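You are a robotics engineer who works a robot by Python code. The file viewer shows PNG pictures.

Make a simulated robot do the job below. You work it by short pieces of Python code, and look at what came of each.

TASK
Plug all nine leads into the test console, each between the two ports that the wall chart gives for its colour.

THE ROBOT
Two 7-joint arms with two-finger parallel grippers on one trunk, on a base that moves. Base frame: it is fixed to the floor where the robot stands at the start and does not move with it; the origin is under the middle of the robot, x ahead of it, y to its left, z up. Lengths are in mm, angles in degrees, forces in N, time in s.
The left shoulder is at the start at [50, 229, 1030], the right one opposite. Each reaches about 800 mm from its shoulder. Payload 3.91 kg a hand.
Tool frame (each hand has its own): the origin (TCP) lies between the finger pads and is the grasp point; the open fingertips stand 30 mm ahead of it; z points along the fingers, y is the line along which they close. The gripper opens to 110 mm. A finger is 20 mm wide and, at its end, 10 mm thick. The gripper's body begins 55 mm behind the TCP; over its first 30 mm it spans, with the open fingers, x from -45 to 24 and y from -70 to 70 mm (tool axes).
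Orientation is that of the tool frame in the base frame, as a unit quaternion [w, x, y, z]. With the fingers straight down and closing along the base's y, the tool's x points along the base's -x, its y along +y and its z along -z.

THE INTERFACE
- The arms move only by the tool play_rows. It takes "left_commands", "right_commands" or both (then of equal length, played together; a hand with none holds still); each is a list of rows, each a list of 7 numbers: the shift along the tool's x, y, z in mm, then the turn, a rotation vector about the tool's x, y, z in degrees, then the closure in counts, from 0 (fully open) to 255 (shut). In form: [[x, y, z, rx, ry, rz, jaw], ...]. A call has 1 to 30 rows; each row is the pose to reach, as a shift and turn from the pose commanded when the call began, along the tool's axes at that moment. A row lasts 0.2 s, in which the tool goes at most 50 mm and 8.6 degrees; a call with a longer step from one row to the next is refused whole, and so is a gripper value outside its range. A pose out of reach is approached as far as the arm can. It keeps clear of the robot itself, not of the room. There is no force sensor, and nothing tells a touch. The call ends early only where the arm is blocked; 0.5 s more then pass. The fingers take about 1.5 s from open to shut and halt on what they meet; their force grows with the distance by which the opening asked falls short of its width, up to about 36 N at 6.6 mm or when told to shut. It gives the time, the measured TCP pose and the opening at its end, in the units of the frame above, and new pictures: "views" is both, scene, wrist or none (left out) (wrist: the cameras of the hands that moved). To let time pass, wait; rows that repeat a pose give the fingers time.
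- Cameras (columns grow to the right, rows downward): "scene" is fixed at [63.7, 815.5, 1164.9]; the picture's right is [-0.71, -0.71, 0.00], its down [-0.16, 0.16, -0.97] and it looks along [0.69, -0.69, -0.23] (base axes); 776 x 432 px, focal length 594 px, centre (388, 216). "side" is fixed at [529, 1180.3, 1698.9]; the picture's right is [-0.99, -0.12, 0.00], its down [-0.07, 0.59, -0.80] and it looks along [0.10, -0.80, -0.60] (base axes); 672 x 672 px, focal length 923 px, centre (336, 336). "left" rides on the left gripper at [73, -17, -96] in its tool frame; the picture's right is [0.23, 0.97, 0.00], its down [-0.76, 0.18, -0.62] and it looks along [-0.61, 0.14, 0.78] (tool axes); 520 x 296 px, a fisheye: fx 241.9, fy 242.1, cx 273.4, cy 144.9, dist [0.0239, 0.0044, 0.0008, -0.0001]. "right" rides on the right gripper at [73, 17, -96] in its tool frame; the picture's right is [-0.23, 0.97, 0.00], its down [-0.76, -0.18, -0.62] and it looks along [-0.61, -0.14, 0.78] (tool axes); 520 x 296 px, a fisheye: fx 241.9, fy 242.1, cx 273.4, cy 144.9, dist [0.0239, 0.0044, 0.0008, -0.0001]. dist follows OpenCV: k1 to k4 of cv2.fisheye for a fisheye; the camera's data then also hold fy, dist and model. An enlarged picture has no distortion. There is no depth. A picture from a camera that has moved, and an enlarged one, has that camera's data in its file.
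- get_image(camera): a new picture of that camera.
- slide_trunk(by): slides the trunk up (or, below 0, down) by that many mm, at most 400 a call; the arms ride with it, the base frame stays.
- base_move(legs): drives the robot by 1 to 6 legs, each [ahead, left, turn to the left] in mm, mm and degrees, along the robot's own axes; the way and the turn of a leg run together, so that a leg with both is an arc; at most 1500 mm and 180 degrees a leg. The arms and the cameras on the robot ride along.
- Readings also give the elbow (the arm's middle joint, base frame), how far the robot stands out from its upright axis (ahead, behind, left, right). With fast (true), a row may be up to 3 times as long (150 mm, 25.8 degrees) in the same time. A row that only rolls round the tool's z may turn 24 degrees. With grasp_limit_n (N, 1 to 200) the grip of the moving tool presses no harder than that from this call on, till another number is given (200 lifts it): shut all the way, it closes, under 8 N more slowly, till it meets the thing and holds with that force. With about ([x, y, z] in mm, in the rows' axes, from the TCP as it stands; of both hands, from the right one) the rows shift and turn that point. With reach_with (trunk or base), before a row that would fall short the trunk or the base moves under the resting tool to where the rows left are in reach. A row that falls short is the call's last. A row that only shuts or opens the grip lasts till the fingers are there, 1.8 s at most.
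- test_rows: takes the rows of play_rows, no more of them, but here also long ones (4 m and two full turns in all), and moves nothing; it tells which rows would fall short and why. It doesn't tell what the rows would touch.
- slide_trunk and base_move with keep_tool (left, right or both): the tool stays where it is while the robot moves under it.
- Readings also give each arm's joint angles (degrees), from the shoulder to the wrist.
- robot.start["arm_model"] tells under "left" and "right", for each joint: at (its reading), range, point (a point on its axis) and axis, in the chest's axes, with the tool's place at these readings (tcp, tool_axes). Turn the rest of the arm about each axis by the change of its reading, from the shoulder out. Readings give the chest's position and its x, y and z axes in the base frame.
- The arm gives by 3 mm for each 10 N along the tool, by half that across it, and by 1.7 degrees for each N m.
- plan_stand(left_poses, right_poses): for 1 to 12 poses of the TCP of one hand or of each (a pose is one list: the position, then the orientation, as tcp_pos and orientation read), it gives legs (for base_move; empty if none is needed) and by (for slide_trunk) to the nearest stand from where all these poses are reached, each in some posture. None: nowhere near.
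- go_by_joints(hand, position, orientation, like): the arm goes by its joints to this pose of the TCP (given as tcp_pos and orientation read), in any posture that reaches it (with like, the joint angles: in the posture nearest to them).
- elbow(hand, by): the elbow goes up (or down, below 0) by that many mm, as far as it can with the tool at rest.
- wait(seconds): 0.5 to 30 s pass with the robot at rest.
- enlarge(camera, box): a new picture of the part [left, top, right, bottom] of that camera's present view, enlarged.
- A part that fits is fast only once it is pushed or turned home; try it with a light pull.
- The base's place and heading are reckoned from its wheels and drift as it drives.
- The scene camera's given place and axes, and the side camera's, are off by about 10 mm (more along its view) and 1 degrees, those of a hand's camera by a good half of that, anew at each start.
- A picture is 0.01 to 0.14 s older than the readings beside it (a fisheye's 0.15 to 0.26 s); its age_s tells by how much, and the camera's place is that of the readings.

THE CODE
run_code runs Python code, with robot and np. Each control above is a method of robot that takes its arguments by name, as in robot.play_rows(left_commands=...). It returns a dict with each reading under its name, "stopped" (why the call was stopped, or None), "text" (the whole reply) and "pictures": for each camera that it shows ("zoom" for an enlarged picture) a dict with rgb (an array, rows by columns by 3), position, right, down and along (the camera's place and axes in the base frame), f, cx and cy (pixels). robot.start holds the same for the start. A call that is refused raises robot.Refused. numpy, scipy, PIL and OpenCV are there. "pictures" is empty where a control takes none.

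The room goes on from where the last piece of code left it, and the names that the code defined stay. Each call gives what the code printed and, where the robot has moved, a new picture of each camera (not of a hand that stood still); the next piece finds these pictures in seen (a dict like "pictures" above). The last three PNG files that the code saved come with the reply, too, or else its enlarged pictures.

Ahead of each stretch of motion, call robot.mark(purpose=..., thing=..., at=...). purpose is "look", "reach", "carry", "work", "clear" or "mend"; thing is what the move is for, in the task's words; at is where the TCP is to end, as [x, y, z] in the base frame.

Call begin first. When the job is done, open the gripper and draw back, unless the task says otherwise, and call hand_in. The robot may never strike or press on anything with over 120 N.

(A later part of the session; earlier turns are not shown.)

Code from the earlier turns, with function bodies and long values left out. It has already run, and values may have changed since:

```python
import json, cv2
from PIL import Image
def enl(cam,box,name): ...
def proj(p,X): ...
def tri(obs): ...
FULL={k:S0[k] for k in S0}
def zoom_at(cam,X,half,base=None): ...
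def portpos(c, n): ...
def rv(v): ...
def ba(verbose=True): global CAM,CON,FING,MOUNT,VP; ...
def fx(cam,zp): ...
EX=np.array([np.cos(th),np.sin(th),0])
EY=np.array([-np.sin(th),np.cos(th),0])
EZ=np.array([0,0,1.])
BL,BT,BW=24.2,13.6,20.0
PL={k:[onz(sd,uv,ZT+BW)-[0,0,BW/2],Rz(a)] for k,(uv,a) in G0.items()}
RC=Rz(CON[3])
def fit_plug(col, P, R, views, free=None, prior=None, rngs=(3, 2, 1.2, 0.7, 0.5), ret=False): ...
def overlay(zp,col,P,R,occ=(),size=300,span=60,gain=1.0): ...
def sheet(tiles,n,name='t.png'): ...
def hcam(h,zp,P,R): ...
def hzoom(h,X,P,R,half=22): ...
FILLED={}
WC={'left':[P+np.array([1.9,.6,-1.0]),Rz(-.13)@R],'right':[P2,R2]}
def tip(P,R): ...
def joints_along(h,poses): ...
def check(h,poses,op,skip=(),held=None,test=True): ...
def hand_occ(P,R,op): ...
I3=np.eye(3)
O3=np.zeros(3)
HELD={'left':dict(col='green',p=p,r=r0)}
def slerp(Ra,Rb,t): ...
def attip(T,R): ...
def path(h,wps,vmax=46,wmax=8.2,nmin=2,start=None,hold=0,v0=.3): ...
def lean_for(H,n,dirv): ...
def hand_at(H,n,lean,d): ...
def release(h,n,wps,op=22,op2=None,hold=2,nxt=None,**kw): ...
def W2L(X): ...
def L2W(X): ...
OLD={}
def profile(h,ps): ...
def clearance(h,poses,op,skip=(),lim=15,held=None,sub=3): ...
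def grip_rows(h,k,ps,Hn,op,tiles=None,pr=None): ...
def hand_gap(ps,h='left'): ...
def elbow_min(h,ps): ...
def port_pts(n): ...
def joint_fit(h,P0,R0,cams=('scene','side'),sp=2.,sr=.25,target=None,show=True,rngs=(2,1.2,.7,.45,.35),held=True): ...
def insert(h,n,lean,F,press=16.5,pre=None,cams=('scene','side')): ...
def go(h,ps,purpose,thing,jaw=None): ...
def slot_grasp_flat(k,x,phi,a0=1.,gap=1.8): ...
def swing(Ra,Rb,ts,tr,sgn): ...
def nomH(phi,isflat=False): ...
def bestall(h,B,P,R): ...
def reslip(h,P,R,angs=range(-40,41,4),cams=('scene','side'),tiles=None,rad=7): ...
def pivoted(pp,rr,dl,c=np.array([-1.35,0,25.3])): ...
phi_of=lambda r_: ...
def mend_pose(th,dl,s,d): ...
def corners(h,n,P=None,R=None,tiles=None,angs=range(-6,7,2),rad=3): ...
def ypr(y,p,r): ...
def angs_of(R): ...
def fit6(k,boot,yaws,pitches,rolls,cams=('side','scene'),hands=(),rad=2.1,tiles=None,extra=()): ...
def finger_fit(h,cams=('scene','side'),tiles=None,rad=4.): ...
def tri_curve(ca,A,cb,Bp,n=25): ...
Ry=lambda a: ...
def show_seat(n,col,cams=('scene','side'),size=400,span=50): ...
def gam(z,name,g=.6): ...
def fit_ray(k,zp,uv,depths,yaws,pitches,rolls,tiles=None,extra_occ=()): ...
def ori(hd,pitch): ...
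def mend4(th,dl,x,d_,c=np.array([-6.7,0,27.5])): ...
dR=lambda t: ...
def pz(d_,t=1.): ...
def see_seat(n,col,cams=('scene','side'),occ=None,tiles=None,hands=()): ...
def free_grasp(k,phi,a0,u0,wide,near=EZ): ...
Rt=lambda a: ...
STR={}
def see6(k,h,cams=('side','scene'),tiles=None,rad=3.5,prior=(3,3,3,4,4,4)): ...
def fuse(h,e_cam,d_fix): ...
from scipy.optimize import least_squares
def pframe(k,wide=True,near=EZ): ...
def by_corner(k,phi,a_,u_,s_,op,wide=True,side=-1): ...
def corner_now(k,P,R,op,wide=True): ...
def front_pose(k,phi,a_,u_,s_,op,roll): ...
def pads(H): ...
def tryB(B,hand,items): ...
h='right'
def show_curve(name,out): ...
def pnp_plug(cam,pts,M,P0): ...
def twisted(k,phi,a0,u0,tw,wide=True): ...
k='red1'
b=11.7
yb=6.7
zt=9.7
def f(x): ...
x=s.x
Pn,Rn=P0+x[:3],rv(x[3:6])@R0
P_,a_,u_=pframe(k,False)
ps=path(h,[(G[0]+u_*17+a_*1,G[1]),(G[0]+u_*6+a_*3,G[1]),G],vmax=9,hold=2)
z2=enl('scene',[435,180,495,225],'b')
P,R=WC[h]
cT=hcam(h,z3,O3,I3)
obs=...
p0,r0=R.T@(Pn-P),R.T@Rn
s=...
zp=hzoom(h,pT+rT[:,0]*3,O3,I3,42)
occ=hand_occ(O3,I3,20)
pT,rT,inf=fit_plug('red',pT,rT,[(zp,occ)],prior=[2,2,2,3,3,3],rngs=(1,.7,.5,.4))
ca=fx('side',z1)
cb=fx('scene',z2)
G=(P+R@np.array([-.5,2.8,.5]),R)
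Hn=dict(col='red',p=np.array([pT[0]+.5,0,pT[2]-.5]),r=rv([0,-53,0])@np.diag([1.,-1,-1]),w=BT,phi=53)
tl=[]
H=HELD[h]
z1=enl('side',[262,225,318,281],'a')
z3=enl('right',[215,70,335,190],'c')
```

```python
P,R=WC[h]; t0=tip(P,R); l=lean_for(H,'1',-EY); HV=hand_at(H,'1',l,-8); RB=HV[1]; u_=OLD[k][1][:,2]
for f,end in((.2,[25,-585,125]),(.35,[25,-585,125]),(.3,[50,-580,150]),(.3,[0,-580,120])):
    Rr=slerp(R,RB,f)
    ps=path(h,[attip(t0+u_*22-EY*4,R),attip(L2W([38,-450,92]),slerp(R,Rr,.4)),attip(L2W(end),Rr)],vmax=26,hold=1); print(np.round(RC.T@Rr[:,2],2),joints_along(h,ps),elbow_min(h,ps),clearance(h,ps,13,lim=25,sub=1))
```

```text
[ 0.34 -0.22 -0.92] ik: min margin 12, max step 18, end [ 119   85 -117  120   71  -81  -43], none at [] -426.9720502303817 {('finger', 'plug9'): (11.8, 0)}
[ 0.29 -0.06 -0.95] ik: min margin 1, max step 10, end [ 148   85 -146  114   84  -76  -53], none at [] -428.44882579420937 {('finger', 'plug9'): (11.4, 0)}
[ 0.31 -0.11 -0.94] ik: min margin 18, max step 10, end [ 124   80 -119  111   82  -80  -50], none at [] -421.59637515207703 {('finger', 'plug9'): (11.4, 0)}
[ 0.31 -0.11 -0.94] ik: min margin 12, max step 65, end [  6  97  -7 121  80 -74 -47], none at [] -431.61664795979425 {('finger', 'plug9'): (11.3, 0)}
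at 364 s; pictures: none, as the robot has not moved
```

```python
Rr=slerp(R,RB,.3)
ps=path(h,[attip(t0+u_*22-EY*4,R),attip(L2W([45,-440,92]),slerp(R,Rr,.35)),attip(L2W([50,-490,115]),slerp(R,Rr,.6))],vmax=24,hold=1)
go(h,ps,'carry','red lead')
z1=enl('side',[200,180,370,350],'a'); gam(z1,'a',.6)
z2=enl('scene',[360,150,540,270],'b'); gam(z2,'b',.6)
```

```text
t 365.6 read-cmd [ 2.46 -0.24 -3.03] [-0.03 -0.04 -0.19] open 13.0 q [ 117   66 -122  121   71  -78  -21] elb [ 511 -386 1244] chest z 1185.4
at 366 s; pictures: scene, right, side, a.png, b.png
```

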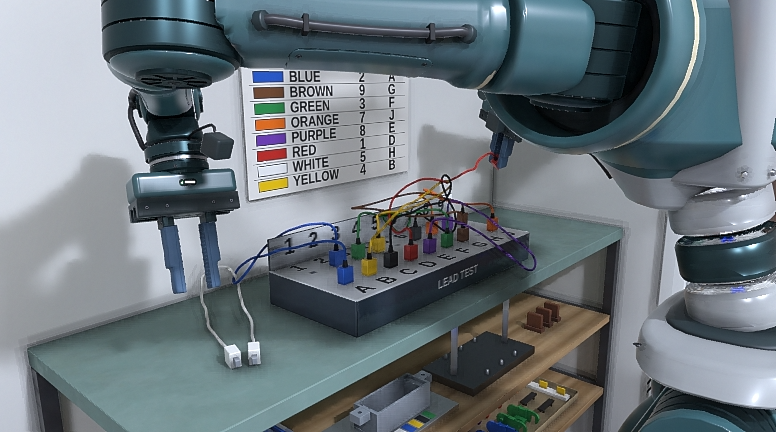

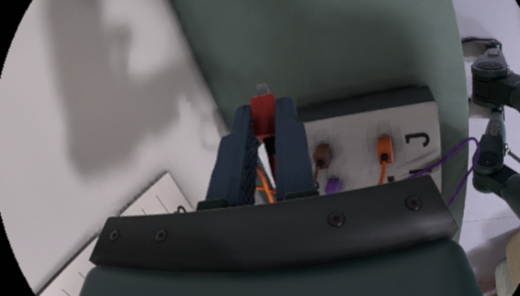

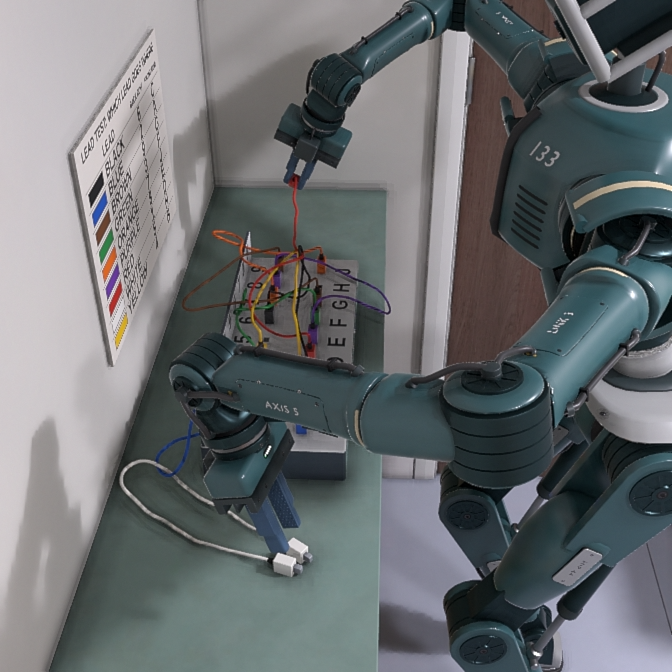

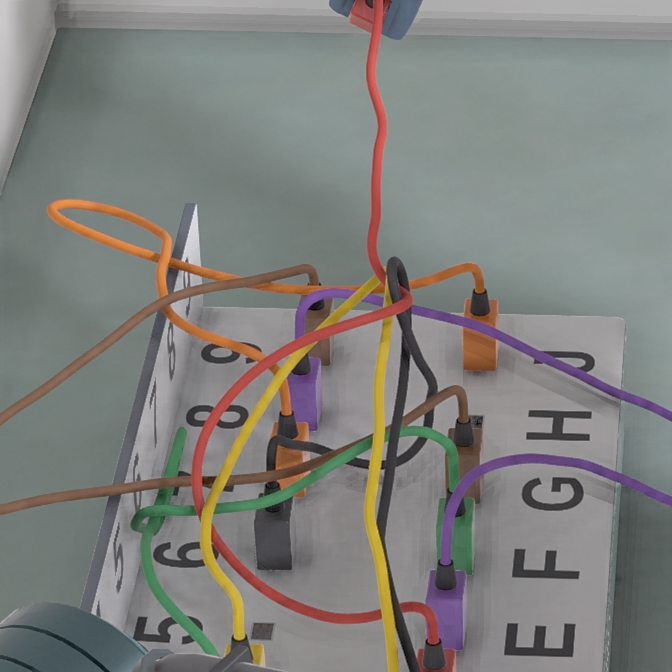

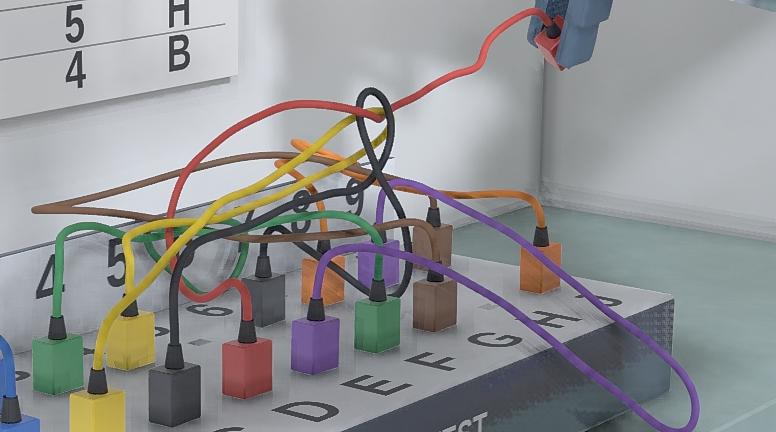

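```python
ps=path(h,[attip(L2W([55,-575,135]),Rr)],vmax=22,hold=1)
go(h,ps,'carry','red lead')
z1=enl('side',[200,180,370,350],'a'); gam(z1,'a',.6)
z2=enl('scene',[360,150,540,270],'b'); gam(z2,'b',.6)
```

```text
t 367.5 read-cmd [ 2.28 -0.77 -3.57] [-0.14  0.15 -0.39] open 13.0 q [ 119   79 -118  110   80  -77  -48] elb [ 454 -414 1215] chest z 1185.3
at 368 s; pictures: scene, right, side, a.png, b.png
```

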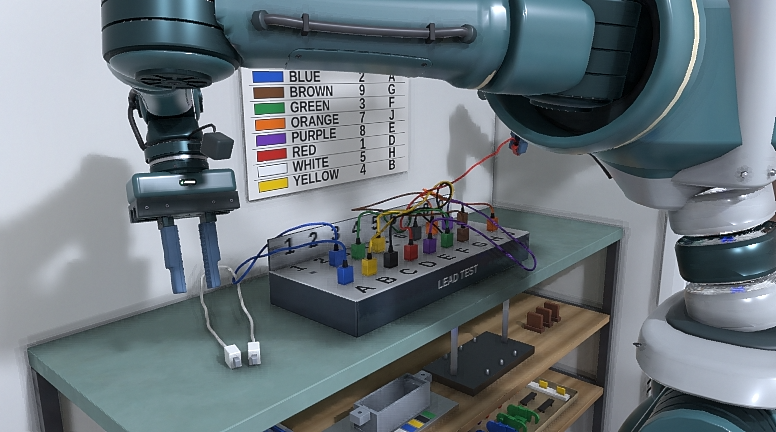

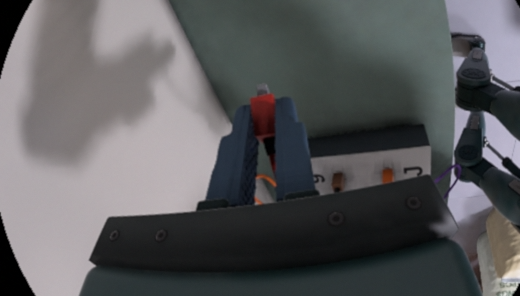

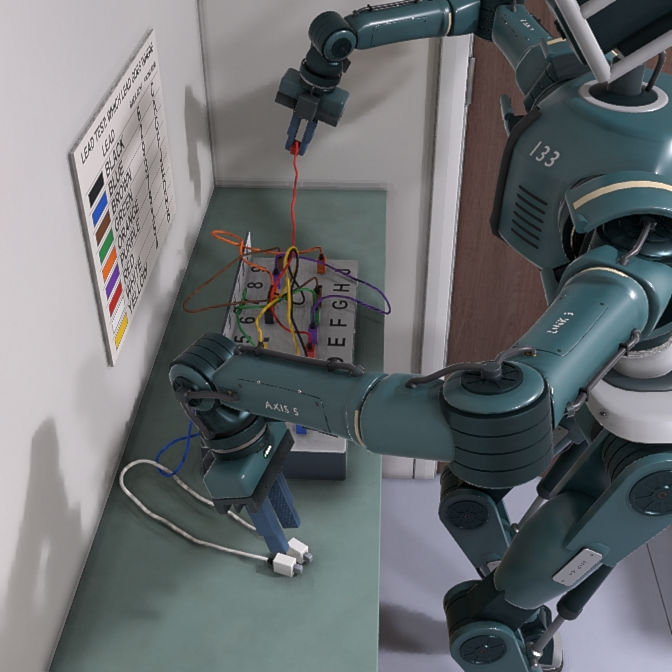

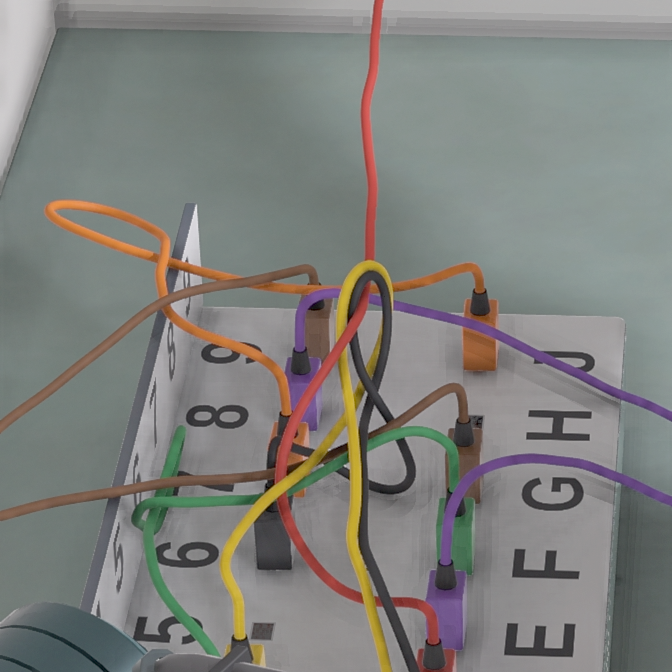

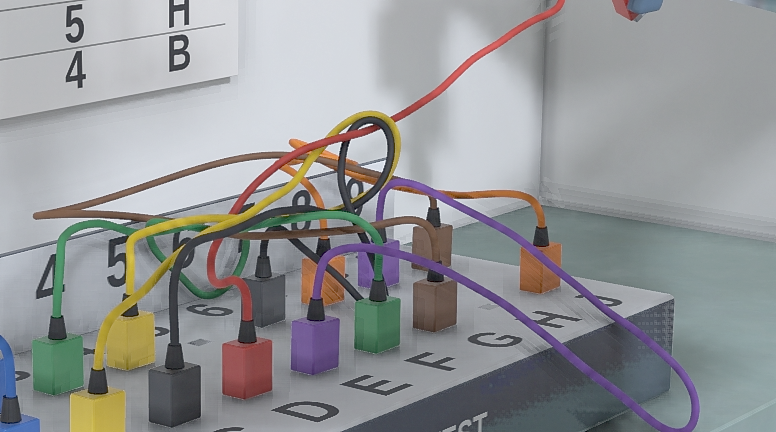

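```python
P,R=WC[h]; tH=W2L(tip(*HV)); print(tH)
for zz,f in((200,(.15,.4,.7,.95)),(180,(.15,.4,.7,.95)),(180,(.05,.25,.55,.9))):
    wps=[attip(L2W([80,-450,zz-20]),slerp(R,RB,f[0])),attip(L2W([100,-310,zz]),slerp(R,RB,f[1])),attip(L2W([98,-170,zz-25]),slerp(R,RB,f[2])),attip(L2W([80,-45,112]),slerp(R,RB,f[3])),attip(L2W(tH+[0,-3,22]),RB),HV]
    ps=path(h,wps,vmax=40,hold=3); check(h,ps,13,held=(H['p'],H['r']),test=zz==180); profile(h,ps); print(elbow_min(h,ps),hand_gap(ps,'right'))
```

```text
[70.03  1.9  26.27]
23 rows; ik: min margin 23, max step 8, end [ 80   7 -96  76  99 -47 -27], none at []
  clear: {('plug', 'console'): (8.0, 19)}
33/257 32/252 32/246 34/242 35/242 36/246 38/252 39/259 43/265 45/269 47/272 50/275 47/275 43/273 39/268 35/262 32/256 30/255 30/255 30/255 30/255 30/255 30/255
-418.01954893933146 182.2995411359143
22 rows; ik: min margin 21, max step 6, end [  83    7 -100   76  102  -44  -28], none at []
  clear: {('plug', 'console'): (8.0, 18)}
  test: every row is in reach
33/257 32/251 33/245 33/242 35/243 37/248 40/255 41/262 44/267 47/271 49/274 49/275 44/274 40/269 35/262 32/257 30/255 30/255 30/255 30/255 30/255 30/255
-417.8232426289559 182.2996705339262
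22 rows; ik: min margin 23, max step 6, end [  83    7 -100   76  102  -44  -28], none at []
  clear: {('plug', 'console'): (8.0, 18)}
  test: every row is in reach
32/256 32/247 31/238 31/233 33/232 35/237 38/244 38/250 42/254 44/257 47/260 46/263 43/265 39/266 35/261 32/256 30/255 30/255 30/255 30/255 30/255 30/255
-417.7448163629398 182.29967882952383
at 368 s; pictures: scene, side
```

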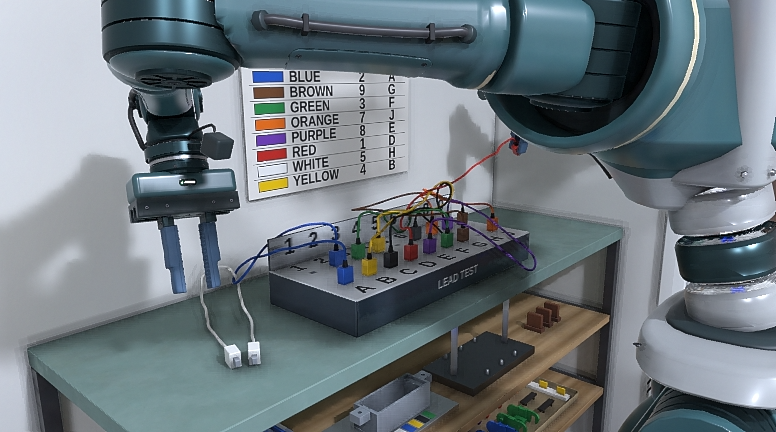

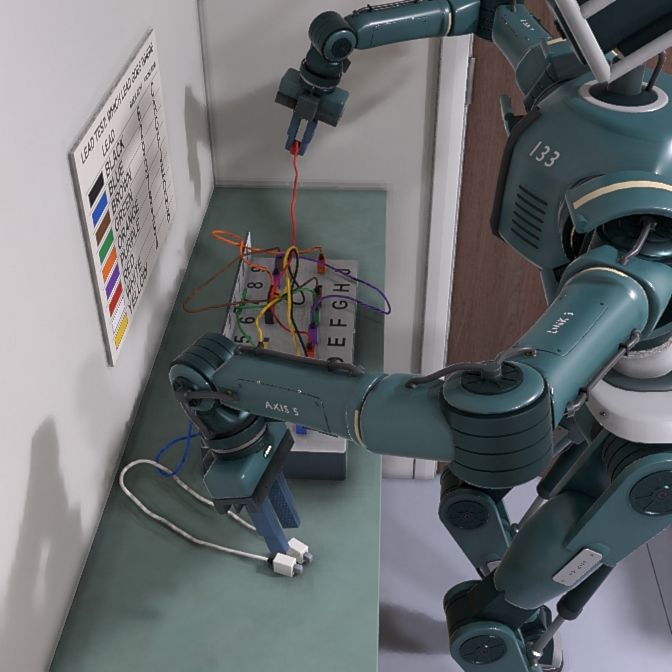

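```python
f=(.15,.4,.7,.85)
wps=[attip(L2W([80,-455,200]),slerp(R,RB,f[0])),attip(L2W([102,-315,228]),slerp(R,RB,f[1])),attip(L2W([100,-190,192]),slerp(R,RB,f[2])),attip(L2W([92,-110,152]),slerp(R,RB,f[3]))]
ps=path(h,wps,vmax=40,hold=1); check(h,ps,13,held=(H['p'],H['r']),test=False)
go(h,ps,'carry','red lead')
z1=enl('side',[190,190,380,380],'a'); gam(z1,'a',.6)
z2=enl('scene',[320,130,540,280],'b'); gam(z2,'b',.6)
```

```text
17 rows; ik: min margin 24, max step 10, end [ 83  22 -74  89  92 -74 -23], none at []
  clear: {}
t 371.2 read-cmd [ 4.04 -1.47 -1.33] [ 0.39  0.32 -0.43] open 13.0 q [ 103   22 -103   88  115  -54  -29] elb [ 653 -198 1246] chest z 1185.3
at 371 s; pictures: scene, right, side, a.png, b.png
```

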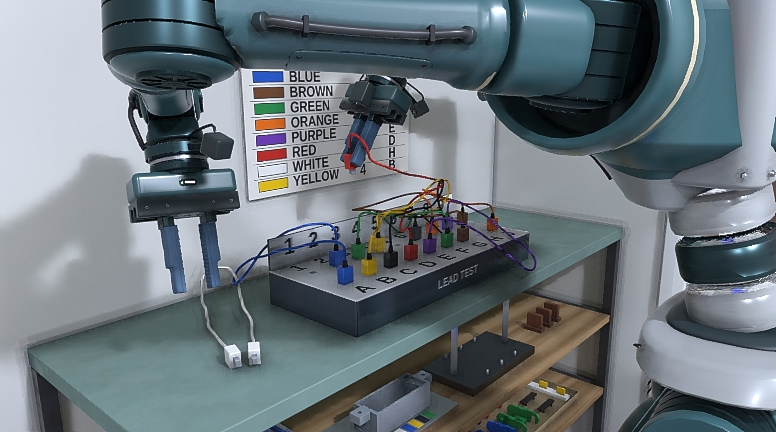

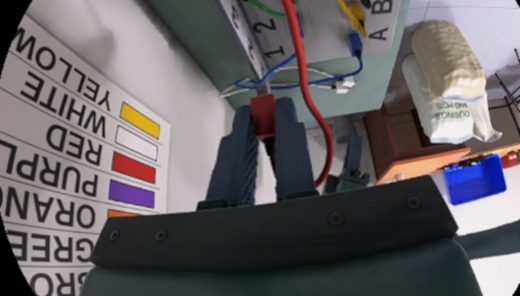

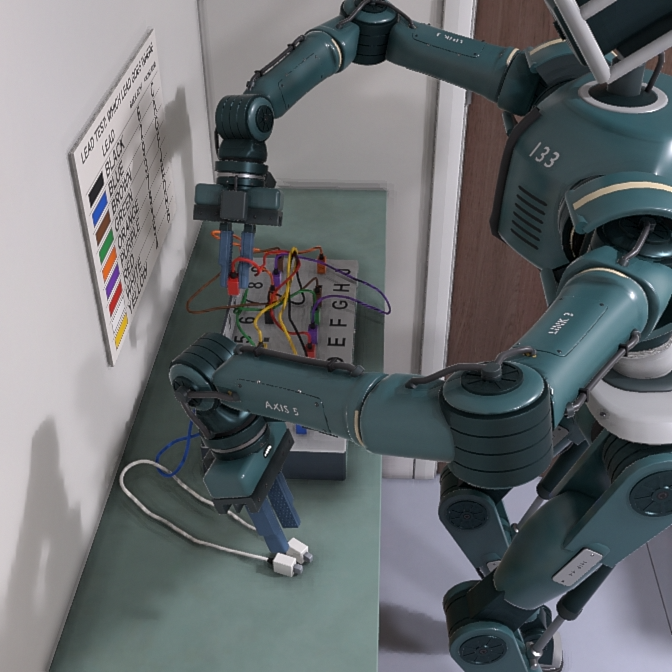

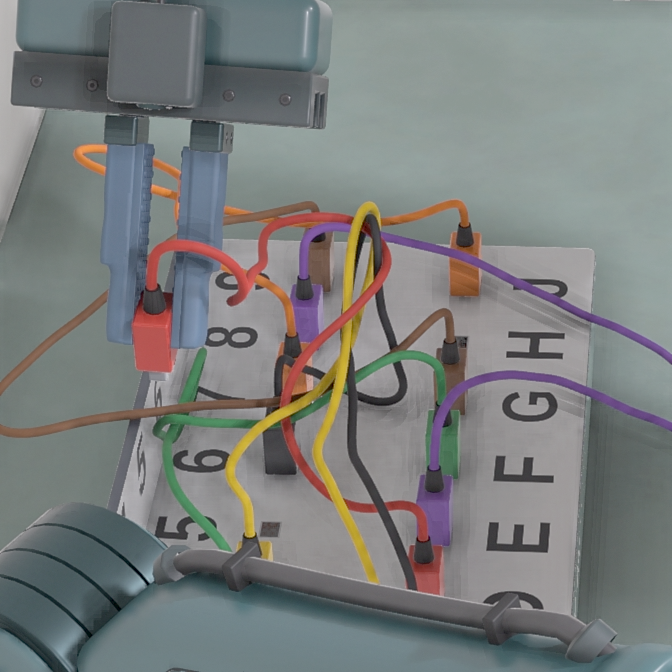

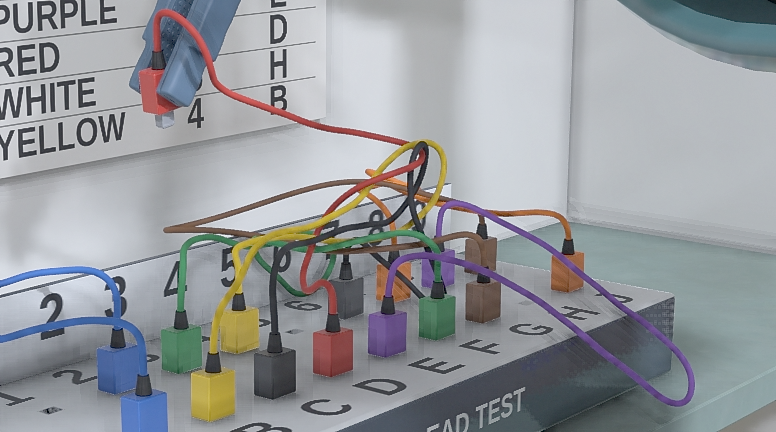

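```python
P,R=WC[h]; HV=hand_at(H,'1',l,-10); tH=W2L(tip(*HV))
ps=path(h,[attip(L2W([76,-28,92]),slerp(R,RB,.8)),attip(L2W(tH+[-1,-2,20]),RB),HV],vmax=24,hold=3); check(h,ps,13,held=(H['p'],H['r']),test=False)
go(h,ps,'carry','red lead')
z1=enl('side',[190,190,380,380],'a'); gam(z1,'a',.6)
z2=enl('scene',[270,150,500,300],'b'); gam(z2,'b',.6)
H['prior']=(2.5,.15,2.,.3,3.,.3)
F=joint_fit(h,*WC[h],cams=('scene',),target='1',sp=3.,rngs=(4,3,2,1.2,.7,.45,.35))
```

```text
14 rows; ik: min margin 30, max step 3, end [  83    7 -100   75  103  -45  -28], none at []
  clear: {('plug', 'console'): (10.0, 13)}
t 374.0 read-cmd [ 4.25 -1.05 -1.26] [ 0.14 -0.01 -0.46] open 13.0 q [  88    6 -106   75  110  -40  -30] elb [ 671 -110 1164] chest z 1182.4
blobs  0.00 edges 1:6/0.08 2:2/0.12 A:4/0.14 B:4/0.15 hand:28/0.12 scene:53/0.13
hand-cmd [ 3.27  1.54 -0.85] [-0.01  0.04  0.17] slip [-0.45 -0.04  0.91 -0.13 -3.7  -0.02]
NOSE [ 3.25 -1.01  9.64] sd [0.13 0.16 0.08]
at 374 s; pictures: scene, right, side, a.png, b.png, t.png
```

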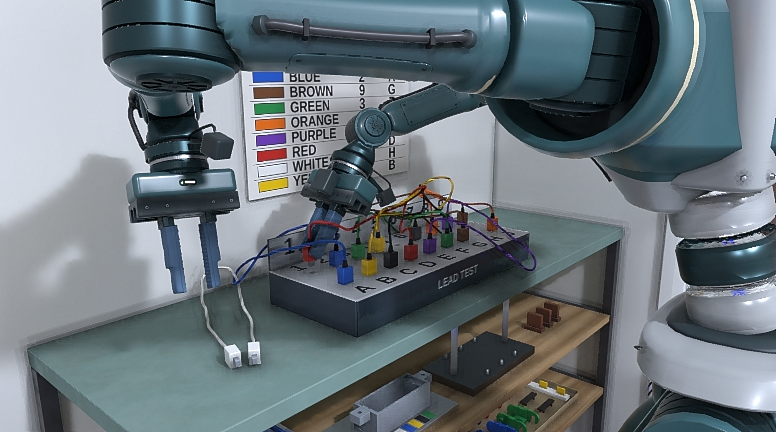

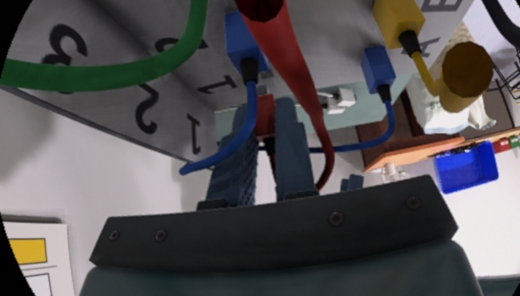

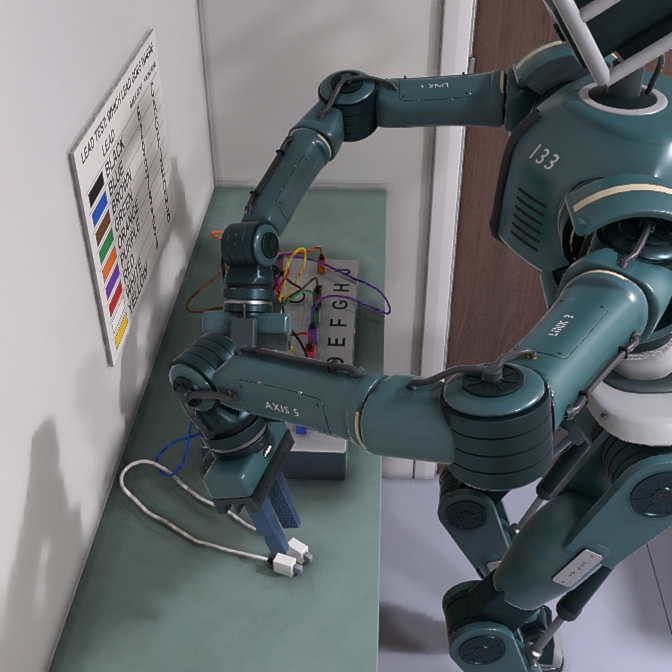

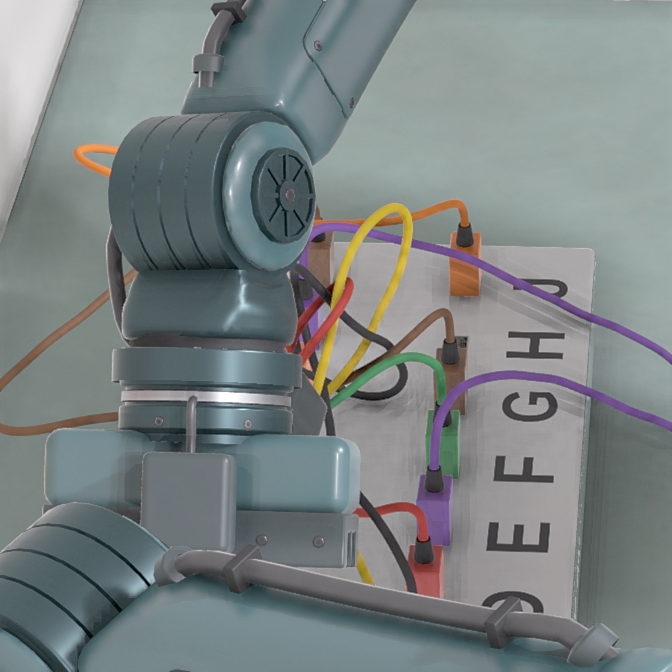

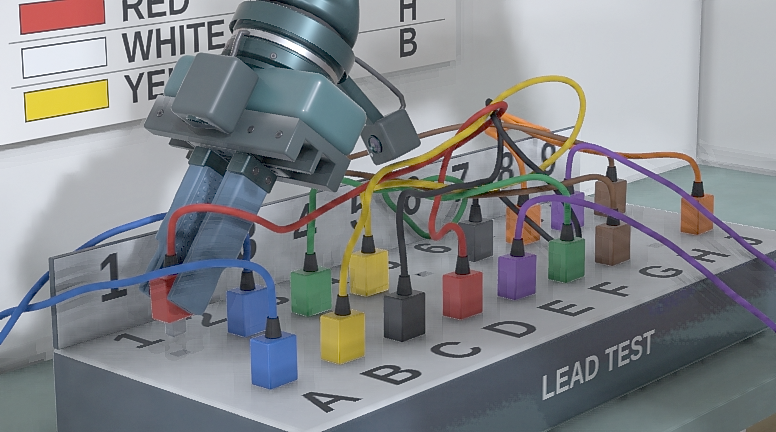

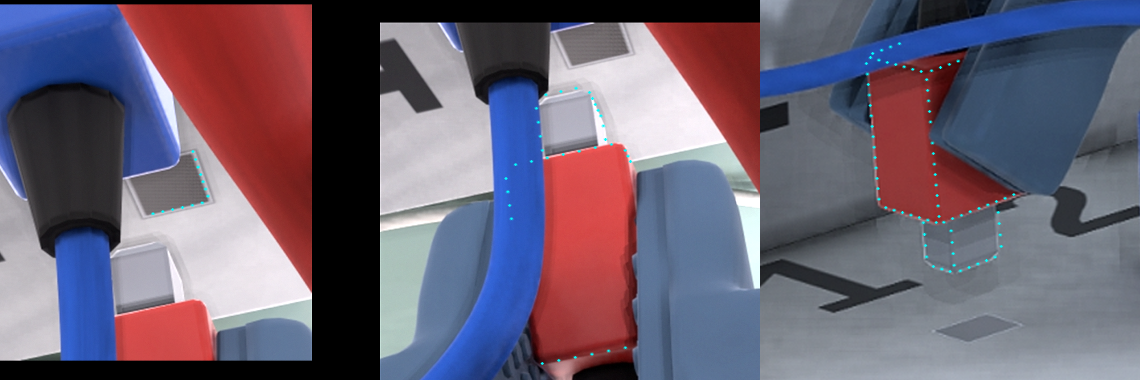

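```python
print(pads(dict(p=F['p'],r=F['r'],w=14)))
M,T=port_pts('1'); tl=[]
zp=hzoom(h,portpos(CON,'1'),F['P'],F['R'],25)
zs=fx('scene',zoom_at('scene',portpos(CON,'1')+EZ*6,26,fx('scene',FULL['scene'])))
for z in(zp,zs):
    im=np.clip(z['rgb']*1.3,0,255).astype(np.uint8); im=cv2.resize(im,None,fx=1.5,fy=1.5,interpolation=cv2.INTER_CUBIC)
    Pp=F['P']+F['R']@F['p']; Rp=F['R']@F['r']
    for X in list(M[::2])+[Pp+Rp@[22,sy*3.25,sz*4.85] for sy in(-1,1) for sz in(-1,1)]:
        u=(proj(z,X)[0])*1.5-.5; cv2.circle(im,(int(u[0]*16),int(u[1]*16)),22,(0,255,255),-1,cv2.LINE_AA,4)
    tl.append(im)
Image.fromarray(tl[0]).save('a.png'); Image.fromarray(tl[1]).save('b.png')
```

```text
('phi 49.9', [array([ -2.2, -10.4]), array([10.2,  4.3])])
at 374 s; pictures: a.png, b.png
```

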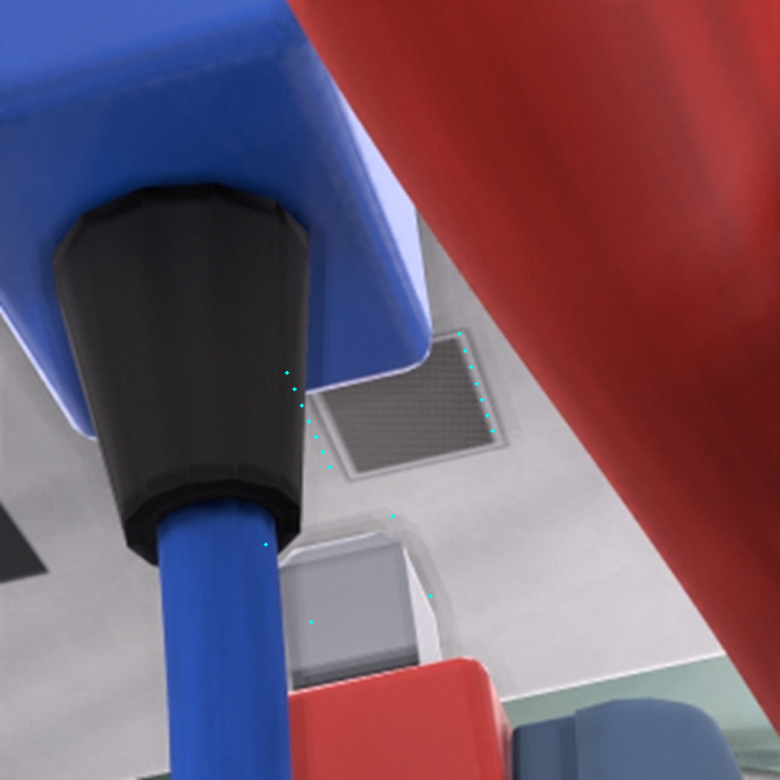

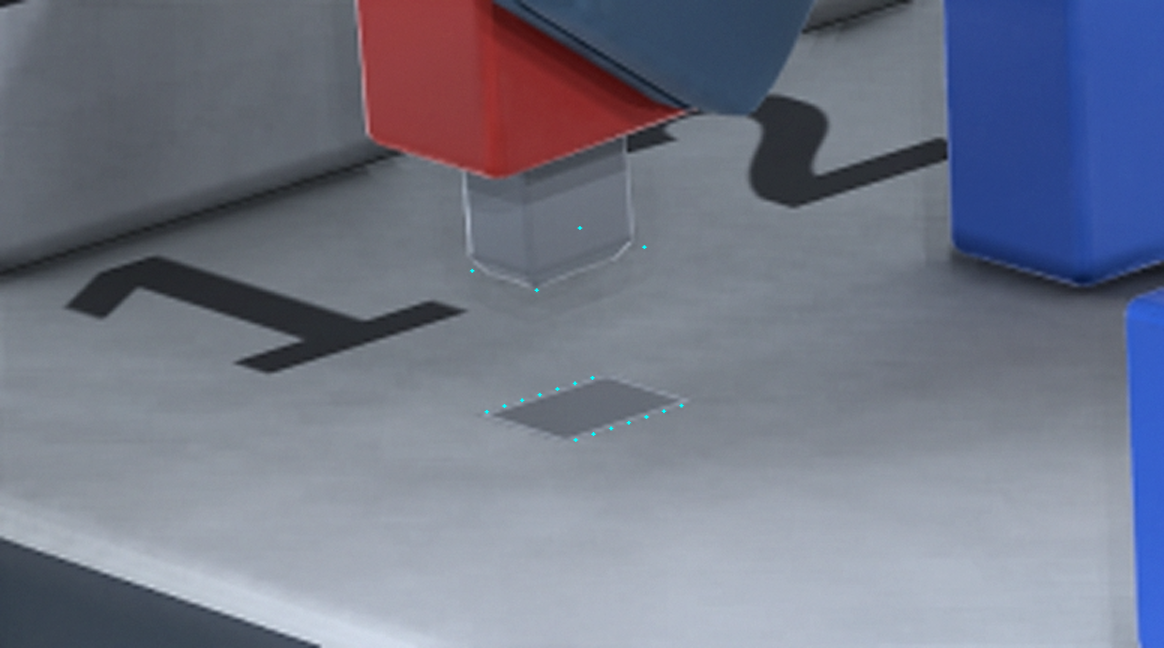

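```python
H['p'],H['r']=F['p'],F['r']
F=joint_fit(h,F['P']+EX*.7+EY*.3,F['R'],cams=('scene',),target='1',sp=1.,rngs=(.4,.35,.3))
```

```text
blobs  0.00 edges 1:6/0.12 2:2/0.10 A:4/0.13 B:4/0.12 hand:31/0.11 scene:52/0.11
hand-cmd [ 3.48  1.47 -0.78] [-0.01  0.04  0.18] slip [ 0.15 -0.06  0.02 -0.07 -0.06  0.12]
NOSE [ 3.44 -1.15  9.56] sd [0.13 0.15 0.07]
at 374 s; pictures: t.png
```

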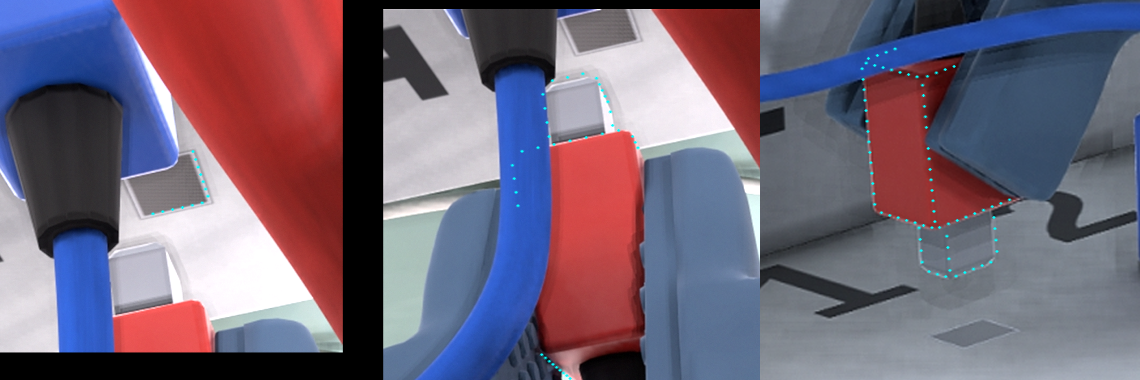

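```python
F['P']=F['P']+EX*.25; H['prior']=(1.5,.15,.6,.3,.7,.3)
Ht=dict(H,p=F['p'],r=F['r']); print(clearance(h,[hand_at(Ht,'1',l,10)],13,lim=15,sub=1))
a0=(F['P'],F['R']); a1=hand_at(Ht,'1',l,-6.5)
pre=[((a0[0]+a1[0])/2,slerp(a0[1],a1[1],.5)),a1,hand_at(Ht,'1',l,-4)]
F2=insert(h,'1',l,F,pre=pre,cams=('scene',))
z2=enl('scene',[288,245,348,290],'b'); gam(z2,'b',.6)
```

```text
{('finger', 'console'): (1.6, 0), ('finger', 'plug2'): (4.9, 0), ('rail', 'sign'): (7.9, 0), ('cam', 'plug4'): (8.5, 0)}
t 377.7 read-cmd [-0.26 -2.92 -2.18] [-0.04  0.32 -0.43] open 13.0 q [  84    8 -106   76  111  -36  -33] elb [ 665 -120 1141] chest z 1182.2
blobs  0.00 edges 2:4/0.09 3:3/0.14 A:3/0.10 B:4/0.12 hand:19/0.09 scene:41/0.10
hand-cmd [ 0.01 -0.65 -1.67] [-0.03  0.24 -0.04] slip [-0.02 -0.12 -0.33 -0.03 -0.05 -0.07]
NOSE [-0.35 -0.35 -9.66] sd [0.17 0.23 0.08]
SEATED, HOLDS
at 378 s; pictures: scene, right, side, t.png, b.png
```

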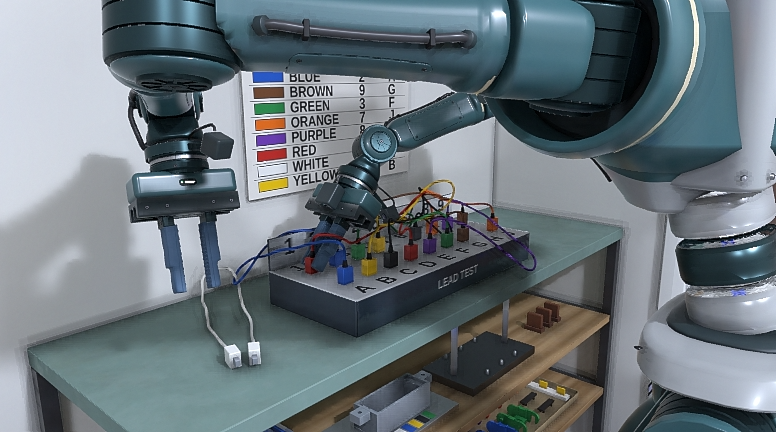

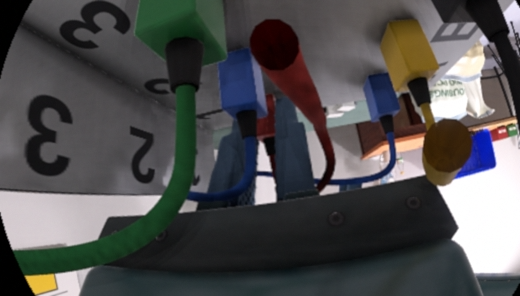

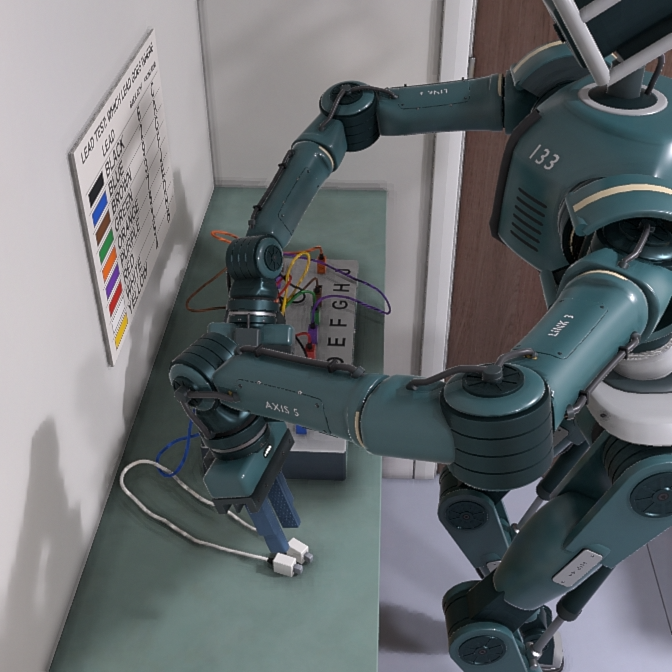

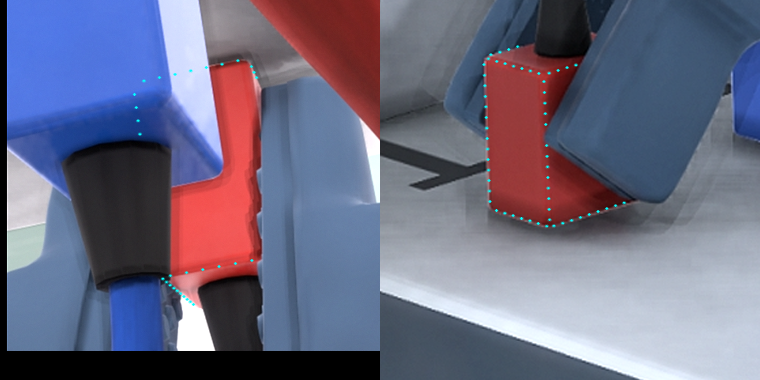

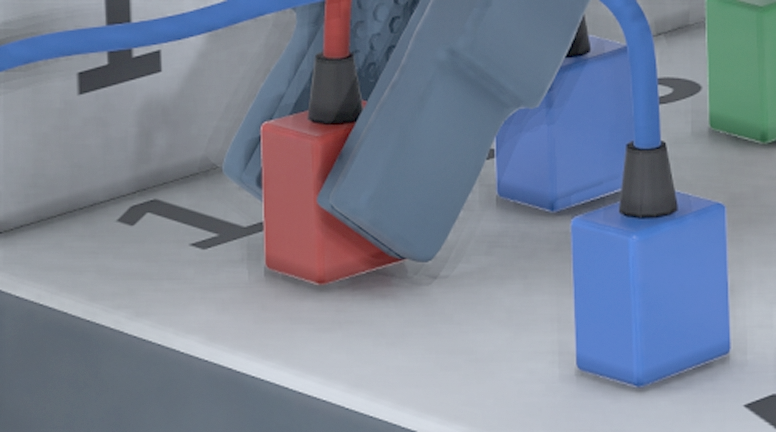

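```python
P,R=WC[h]; t0=tip(P,R); Rend=slerp(R,Rr,.85)
wps=[attip(t0-R[:,2]*30+EZ*3,R),attip(t0-R[:,2]*62+EZ*22,R),attip(L2W([72,-110,165]),slerp(R,Rend,.2)),attip(L2W([50,-330,200]),slerp(R,Rend,.65)),attip(L2W([30,-540,165]),Rend)]
FILLED['1']='red'
ps=path(h,wps,hold=0); check(h,ps,21); print(elbow_min(h,ps)); assert elbow_min(h,ps)>-430
release(h,'1',wps,op=21,hold=0)
see_seat('1','red',cams=('scene',))
z1=enl('side',[190,190,380,380],'a'); gam(z1,'a',.6)
z2=enl('scene',[270,150,540,300],'b'); gam(z2,'b',.6)
z2=enl('scene',[370,180,490,270],'c'); gam(z2,'c',.6)
```

```text
17 rows; ik: min margin 26, max step 10, end [ 130   81 -121  114   91  -82  -49], none at []
  clear: {('finger', 'console'): (13.7, 0), ('finger', 'plug2'): (6.9, 0), ('finger', 'plug1'): (3.4, 0)}
  test: every row is in reach
-421.75651249247824
t 382.1 read-cmd [-0.7  -3.3  -1.27] [ 0.31  0.25 -0.41] open 20.7 q [ 125   82 -115  114   91  -83  -50] elb [ 438 -420 1211] chest z 1182.0
1 red nose [-0.33  0.14 -9.93] axis [-0.01  0.04 -1.  ] score 0.82 rms 0.10 n 86
at 382 s; pictures: scene, right, side, a.png, b.png, c.png
```

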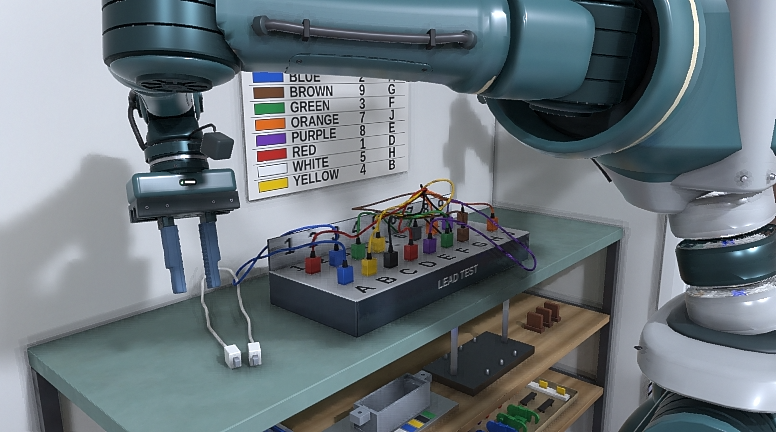

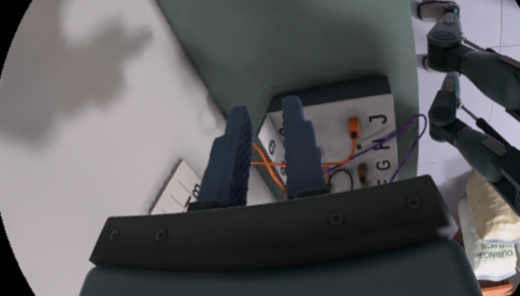

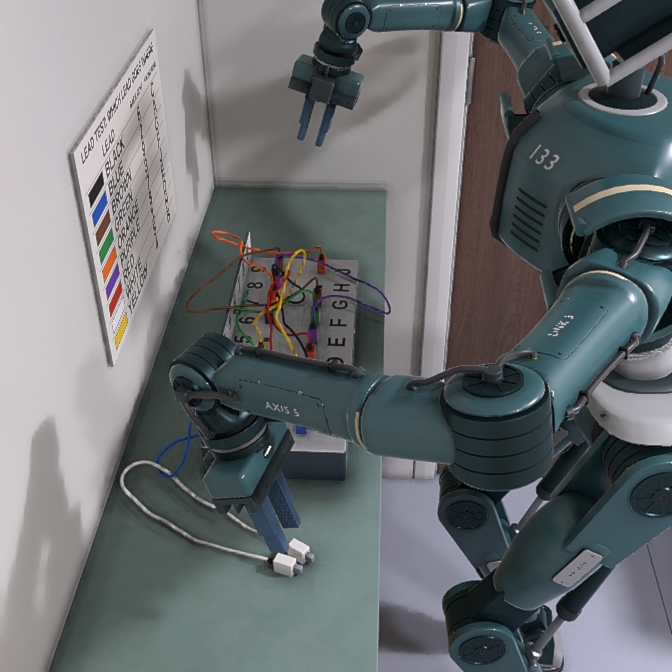

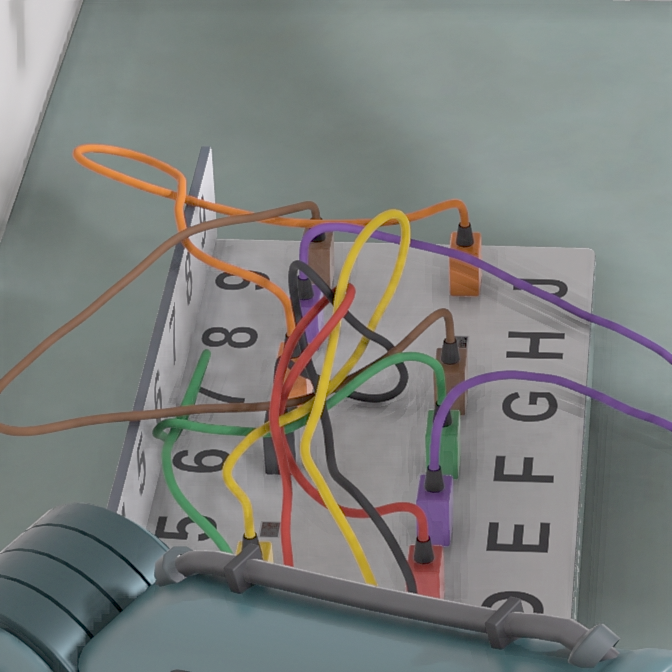

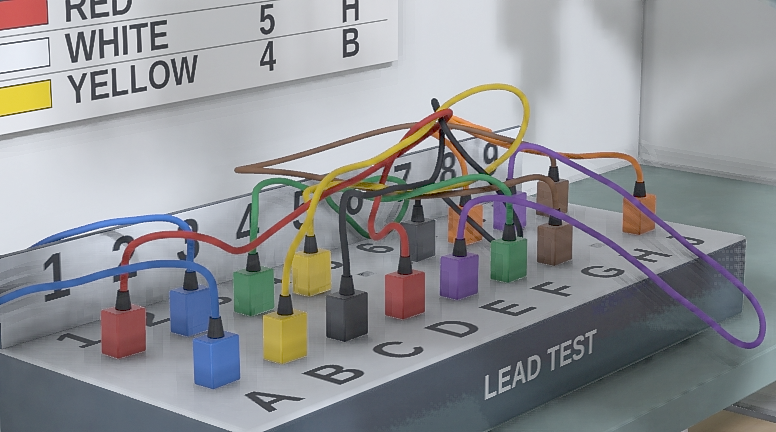

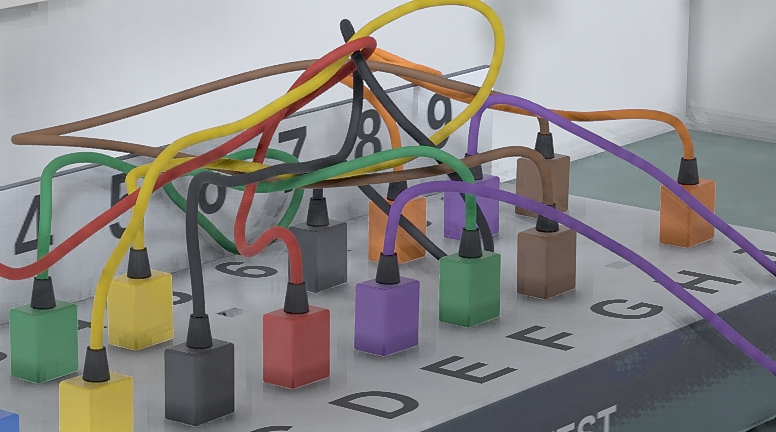

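```python
z1=enl('side',[235,275,325,365],'a'); gam(z1,'a',.6)
z2=enl('scene',[345,185,445,260],'b'); gam(z2,'b',.6)
z3=enl('left',[0,90,110,280],'c'); gam(z3,'c',.6)
```

```text
at 382 s; pictures: a.png, b.png, c.png
```

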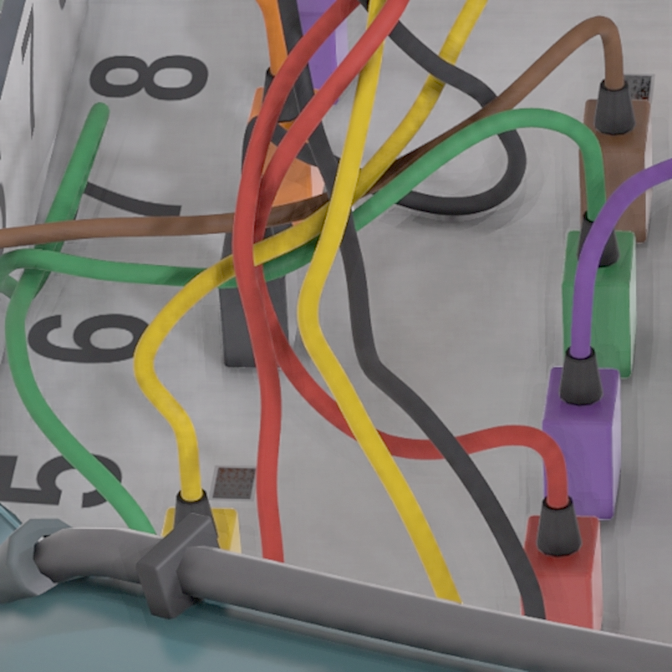

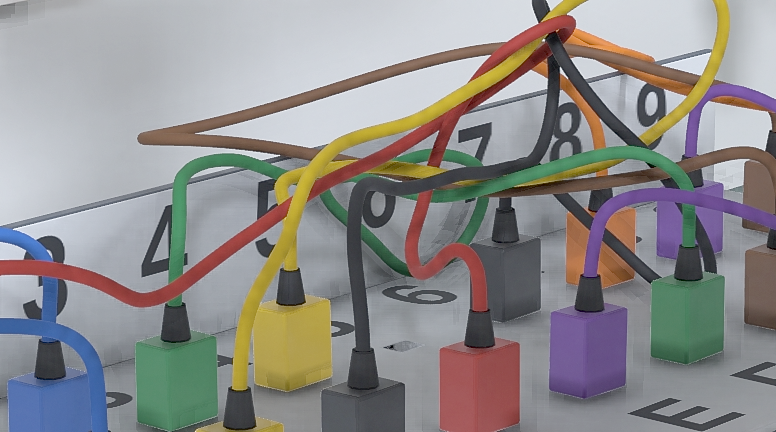

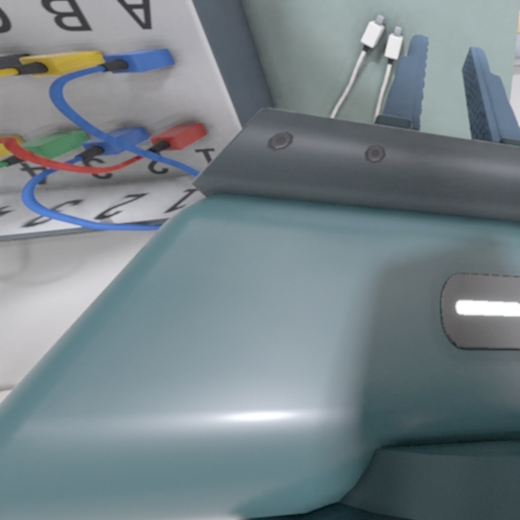

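```python
ca=fx('side',z1); cb=fx('scene',z2)
def showL(name,out): print(name,' '.join('(%.0f,%.0f,%.0f|%.1f)'%(*W2L(X),e) for X,e in out)); STR[name]=[X for X,e in out]
showL('red end',tri_curve(ca,[(272,555),(268,500),(270,440),(268,380),(257,320),(245,260),(247,200),(262,130),(295,60)],cb,[(150,298),(200,268),(250,232),(300,200),(360,165),(420,135),(455,108),(480,80),(510,48),(545,25)]))
showL('red D',tri_curve(ca,[(500,433),(440,447),(380,440),(320,405),(280,345),(262,280),(265,205),(295,140)],cb,[(478,290),(468,258),(450,252),(428,270),(412,250),(420,215),(432,165),(448,125),(490,88),(540,55)]))
showL('yellow 4',tri_curve(ca,[(191,490),(187,440),(165,400),(145,360),(158,322),(195,285),(240,262),(290,238),(325,215)],cb,[(290,268),(287,220),(284,185),(310,172),(350,168),(400,170),(450,175),(500,178),(560,173),(620,155)]))
showL('yellow B',tri_curve(ca,[(450,595),(415,525),(370,440),(330,375),(310,320),(325,260),(343,200),(360,110)],cb,[(241,385),(245,320),(265,270),(290,225),(300,185),(325,155),(370,135),(420,120),(470,88),(520,45),(560,8)]))
showL('green 3',tri_curve(ca,[(145,520),(100,480),(50,425),(20,360),(20,300),(50,230)],cb,[(177,300),(180,200),(195,168),(230,160),(270,168),(320,195),(370,245),(410,272)]))
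showL('green F',tri_curve(ca,[(100,265),(170,273),(235,278),(290,262),(380,200),(450,150)],cb,[(340,200),(365,178),(400,188),(440,195),(480,192),(540,175),(600,157),(650,155),(680,175)]))
```

```text
red end (50,-102,55|0.3) (52,-115,57|0.3) (53,-130,60|0.2) (55,-146,62|0.2) (59,-164,64|0.2) (63,-183,65|0.2) (65,-200,67|0.0) (63,-215,74|0.1) (57,-223,85|0.2)
red D (12,-152,47|0.0) (24,-155,41|0.1) (36,-167,35|1.9) (50,-184,30|0.6) (63,-222,16|0.0) (62,-198,49|0.1) (62,-204,63|0.2) (56,-211,74|0.2)
yellow 4 (71,-147,36|0.1) (71,-146,48|0.2) (75,-150,55|0.1) (80,-159,57|0.1) (79,-170,58|0.0) (74,-185,57|0.1) (66,-195,56|0.0) (58,-207,53|0.2) (52,-217,52|0.1)
yellow B (14,-80,63|0.1) (22,-95,68|0.1) (32,-112,75|0.2) (41,-130,76|0.2) (47,-148,76|0.1) (45,-165,77|0.2) (43,-182,80|0.3) (42,-202,88|0.2)
green 3 (73,-104,60|0.4) (83,-115,61|0.1) (95,-131,62|0.2) (103,-154,60|0.1) (111,-197,44|0.0) (119,-264,7|13.4)
green F (96,-207,46|0.1) (81,-201,48|0.1) (68,-200,48|0.1) (58,-207,48|0.0) (41,-222,53|0.3) (28,-233,58|0.1)
at 382 s; pictures: none, as the robot has not moved
```

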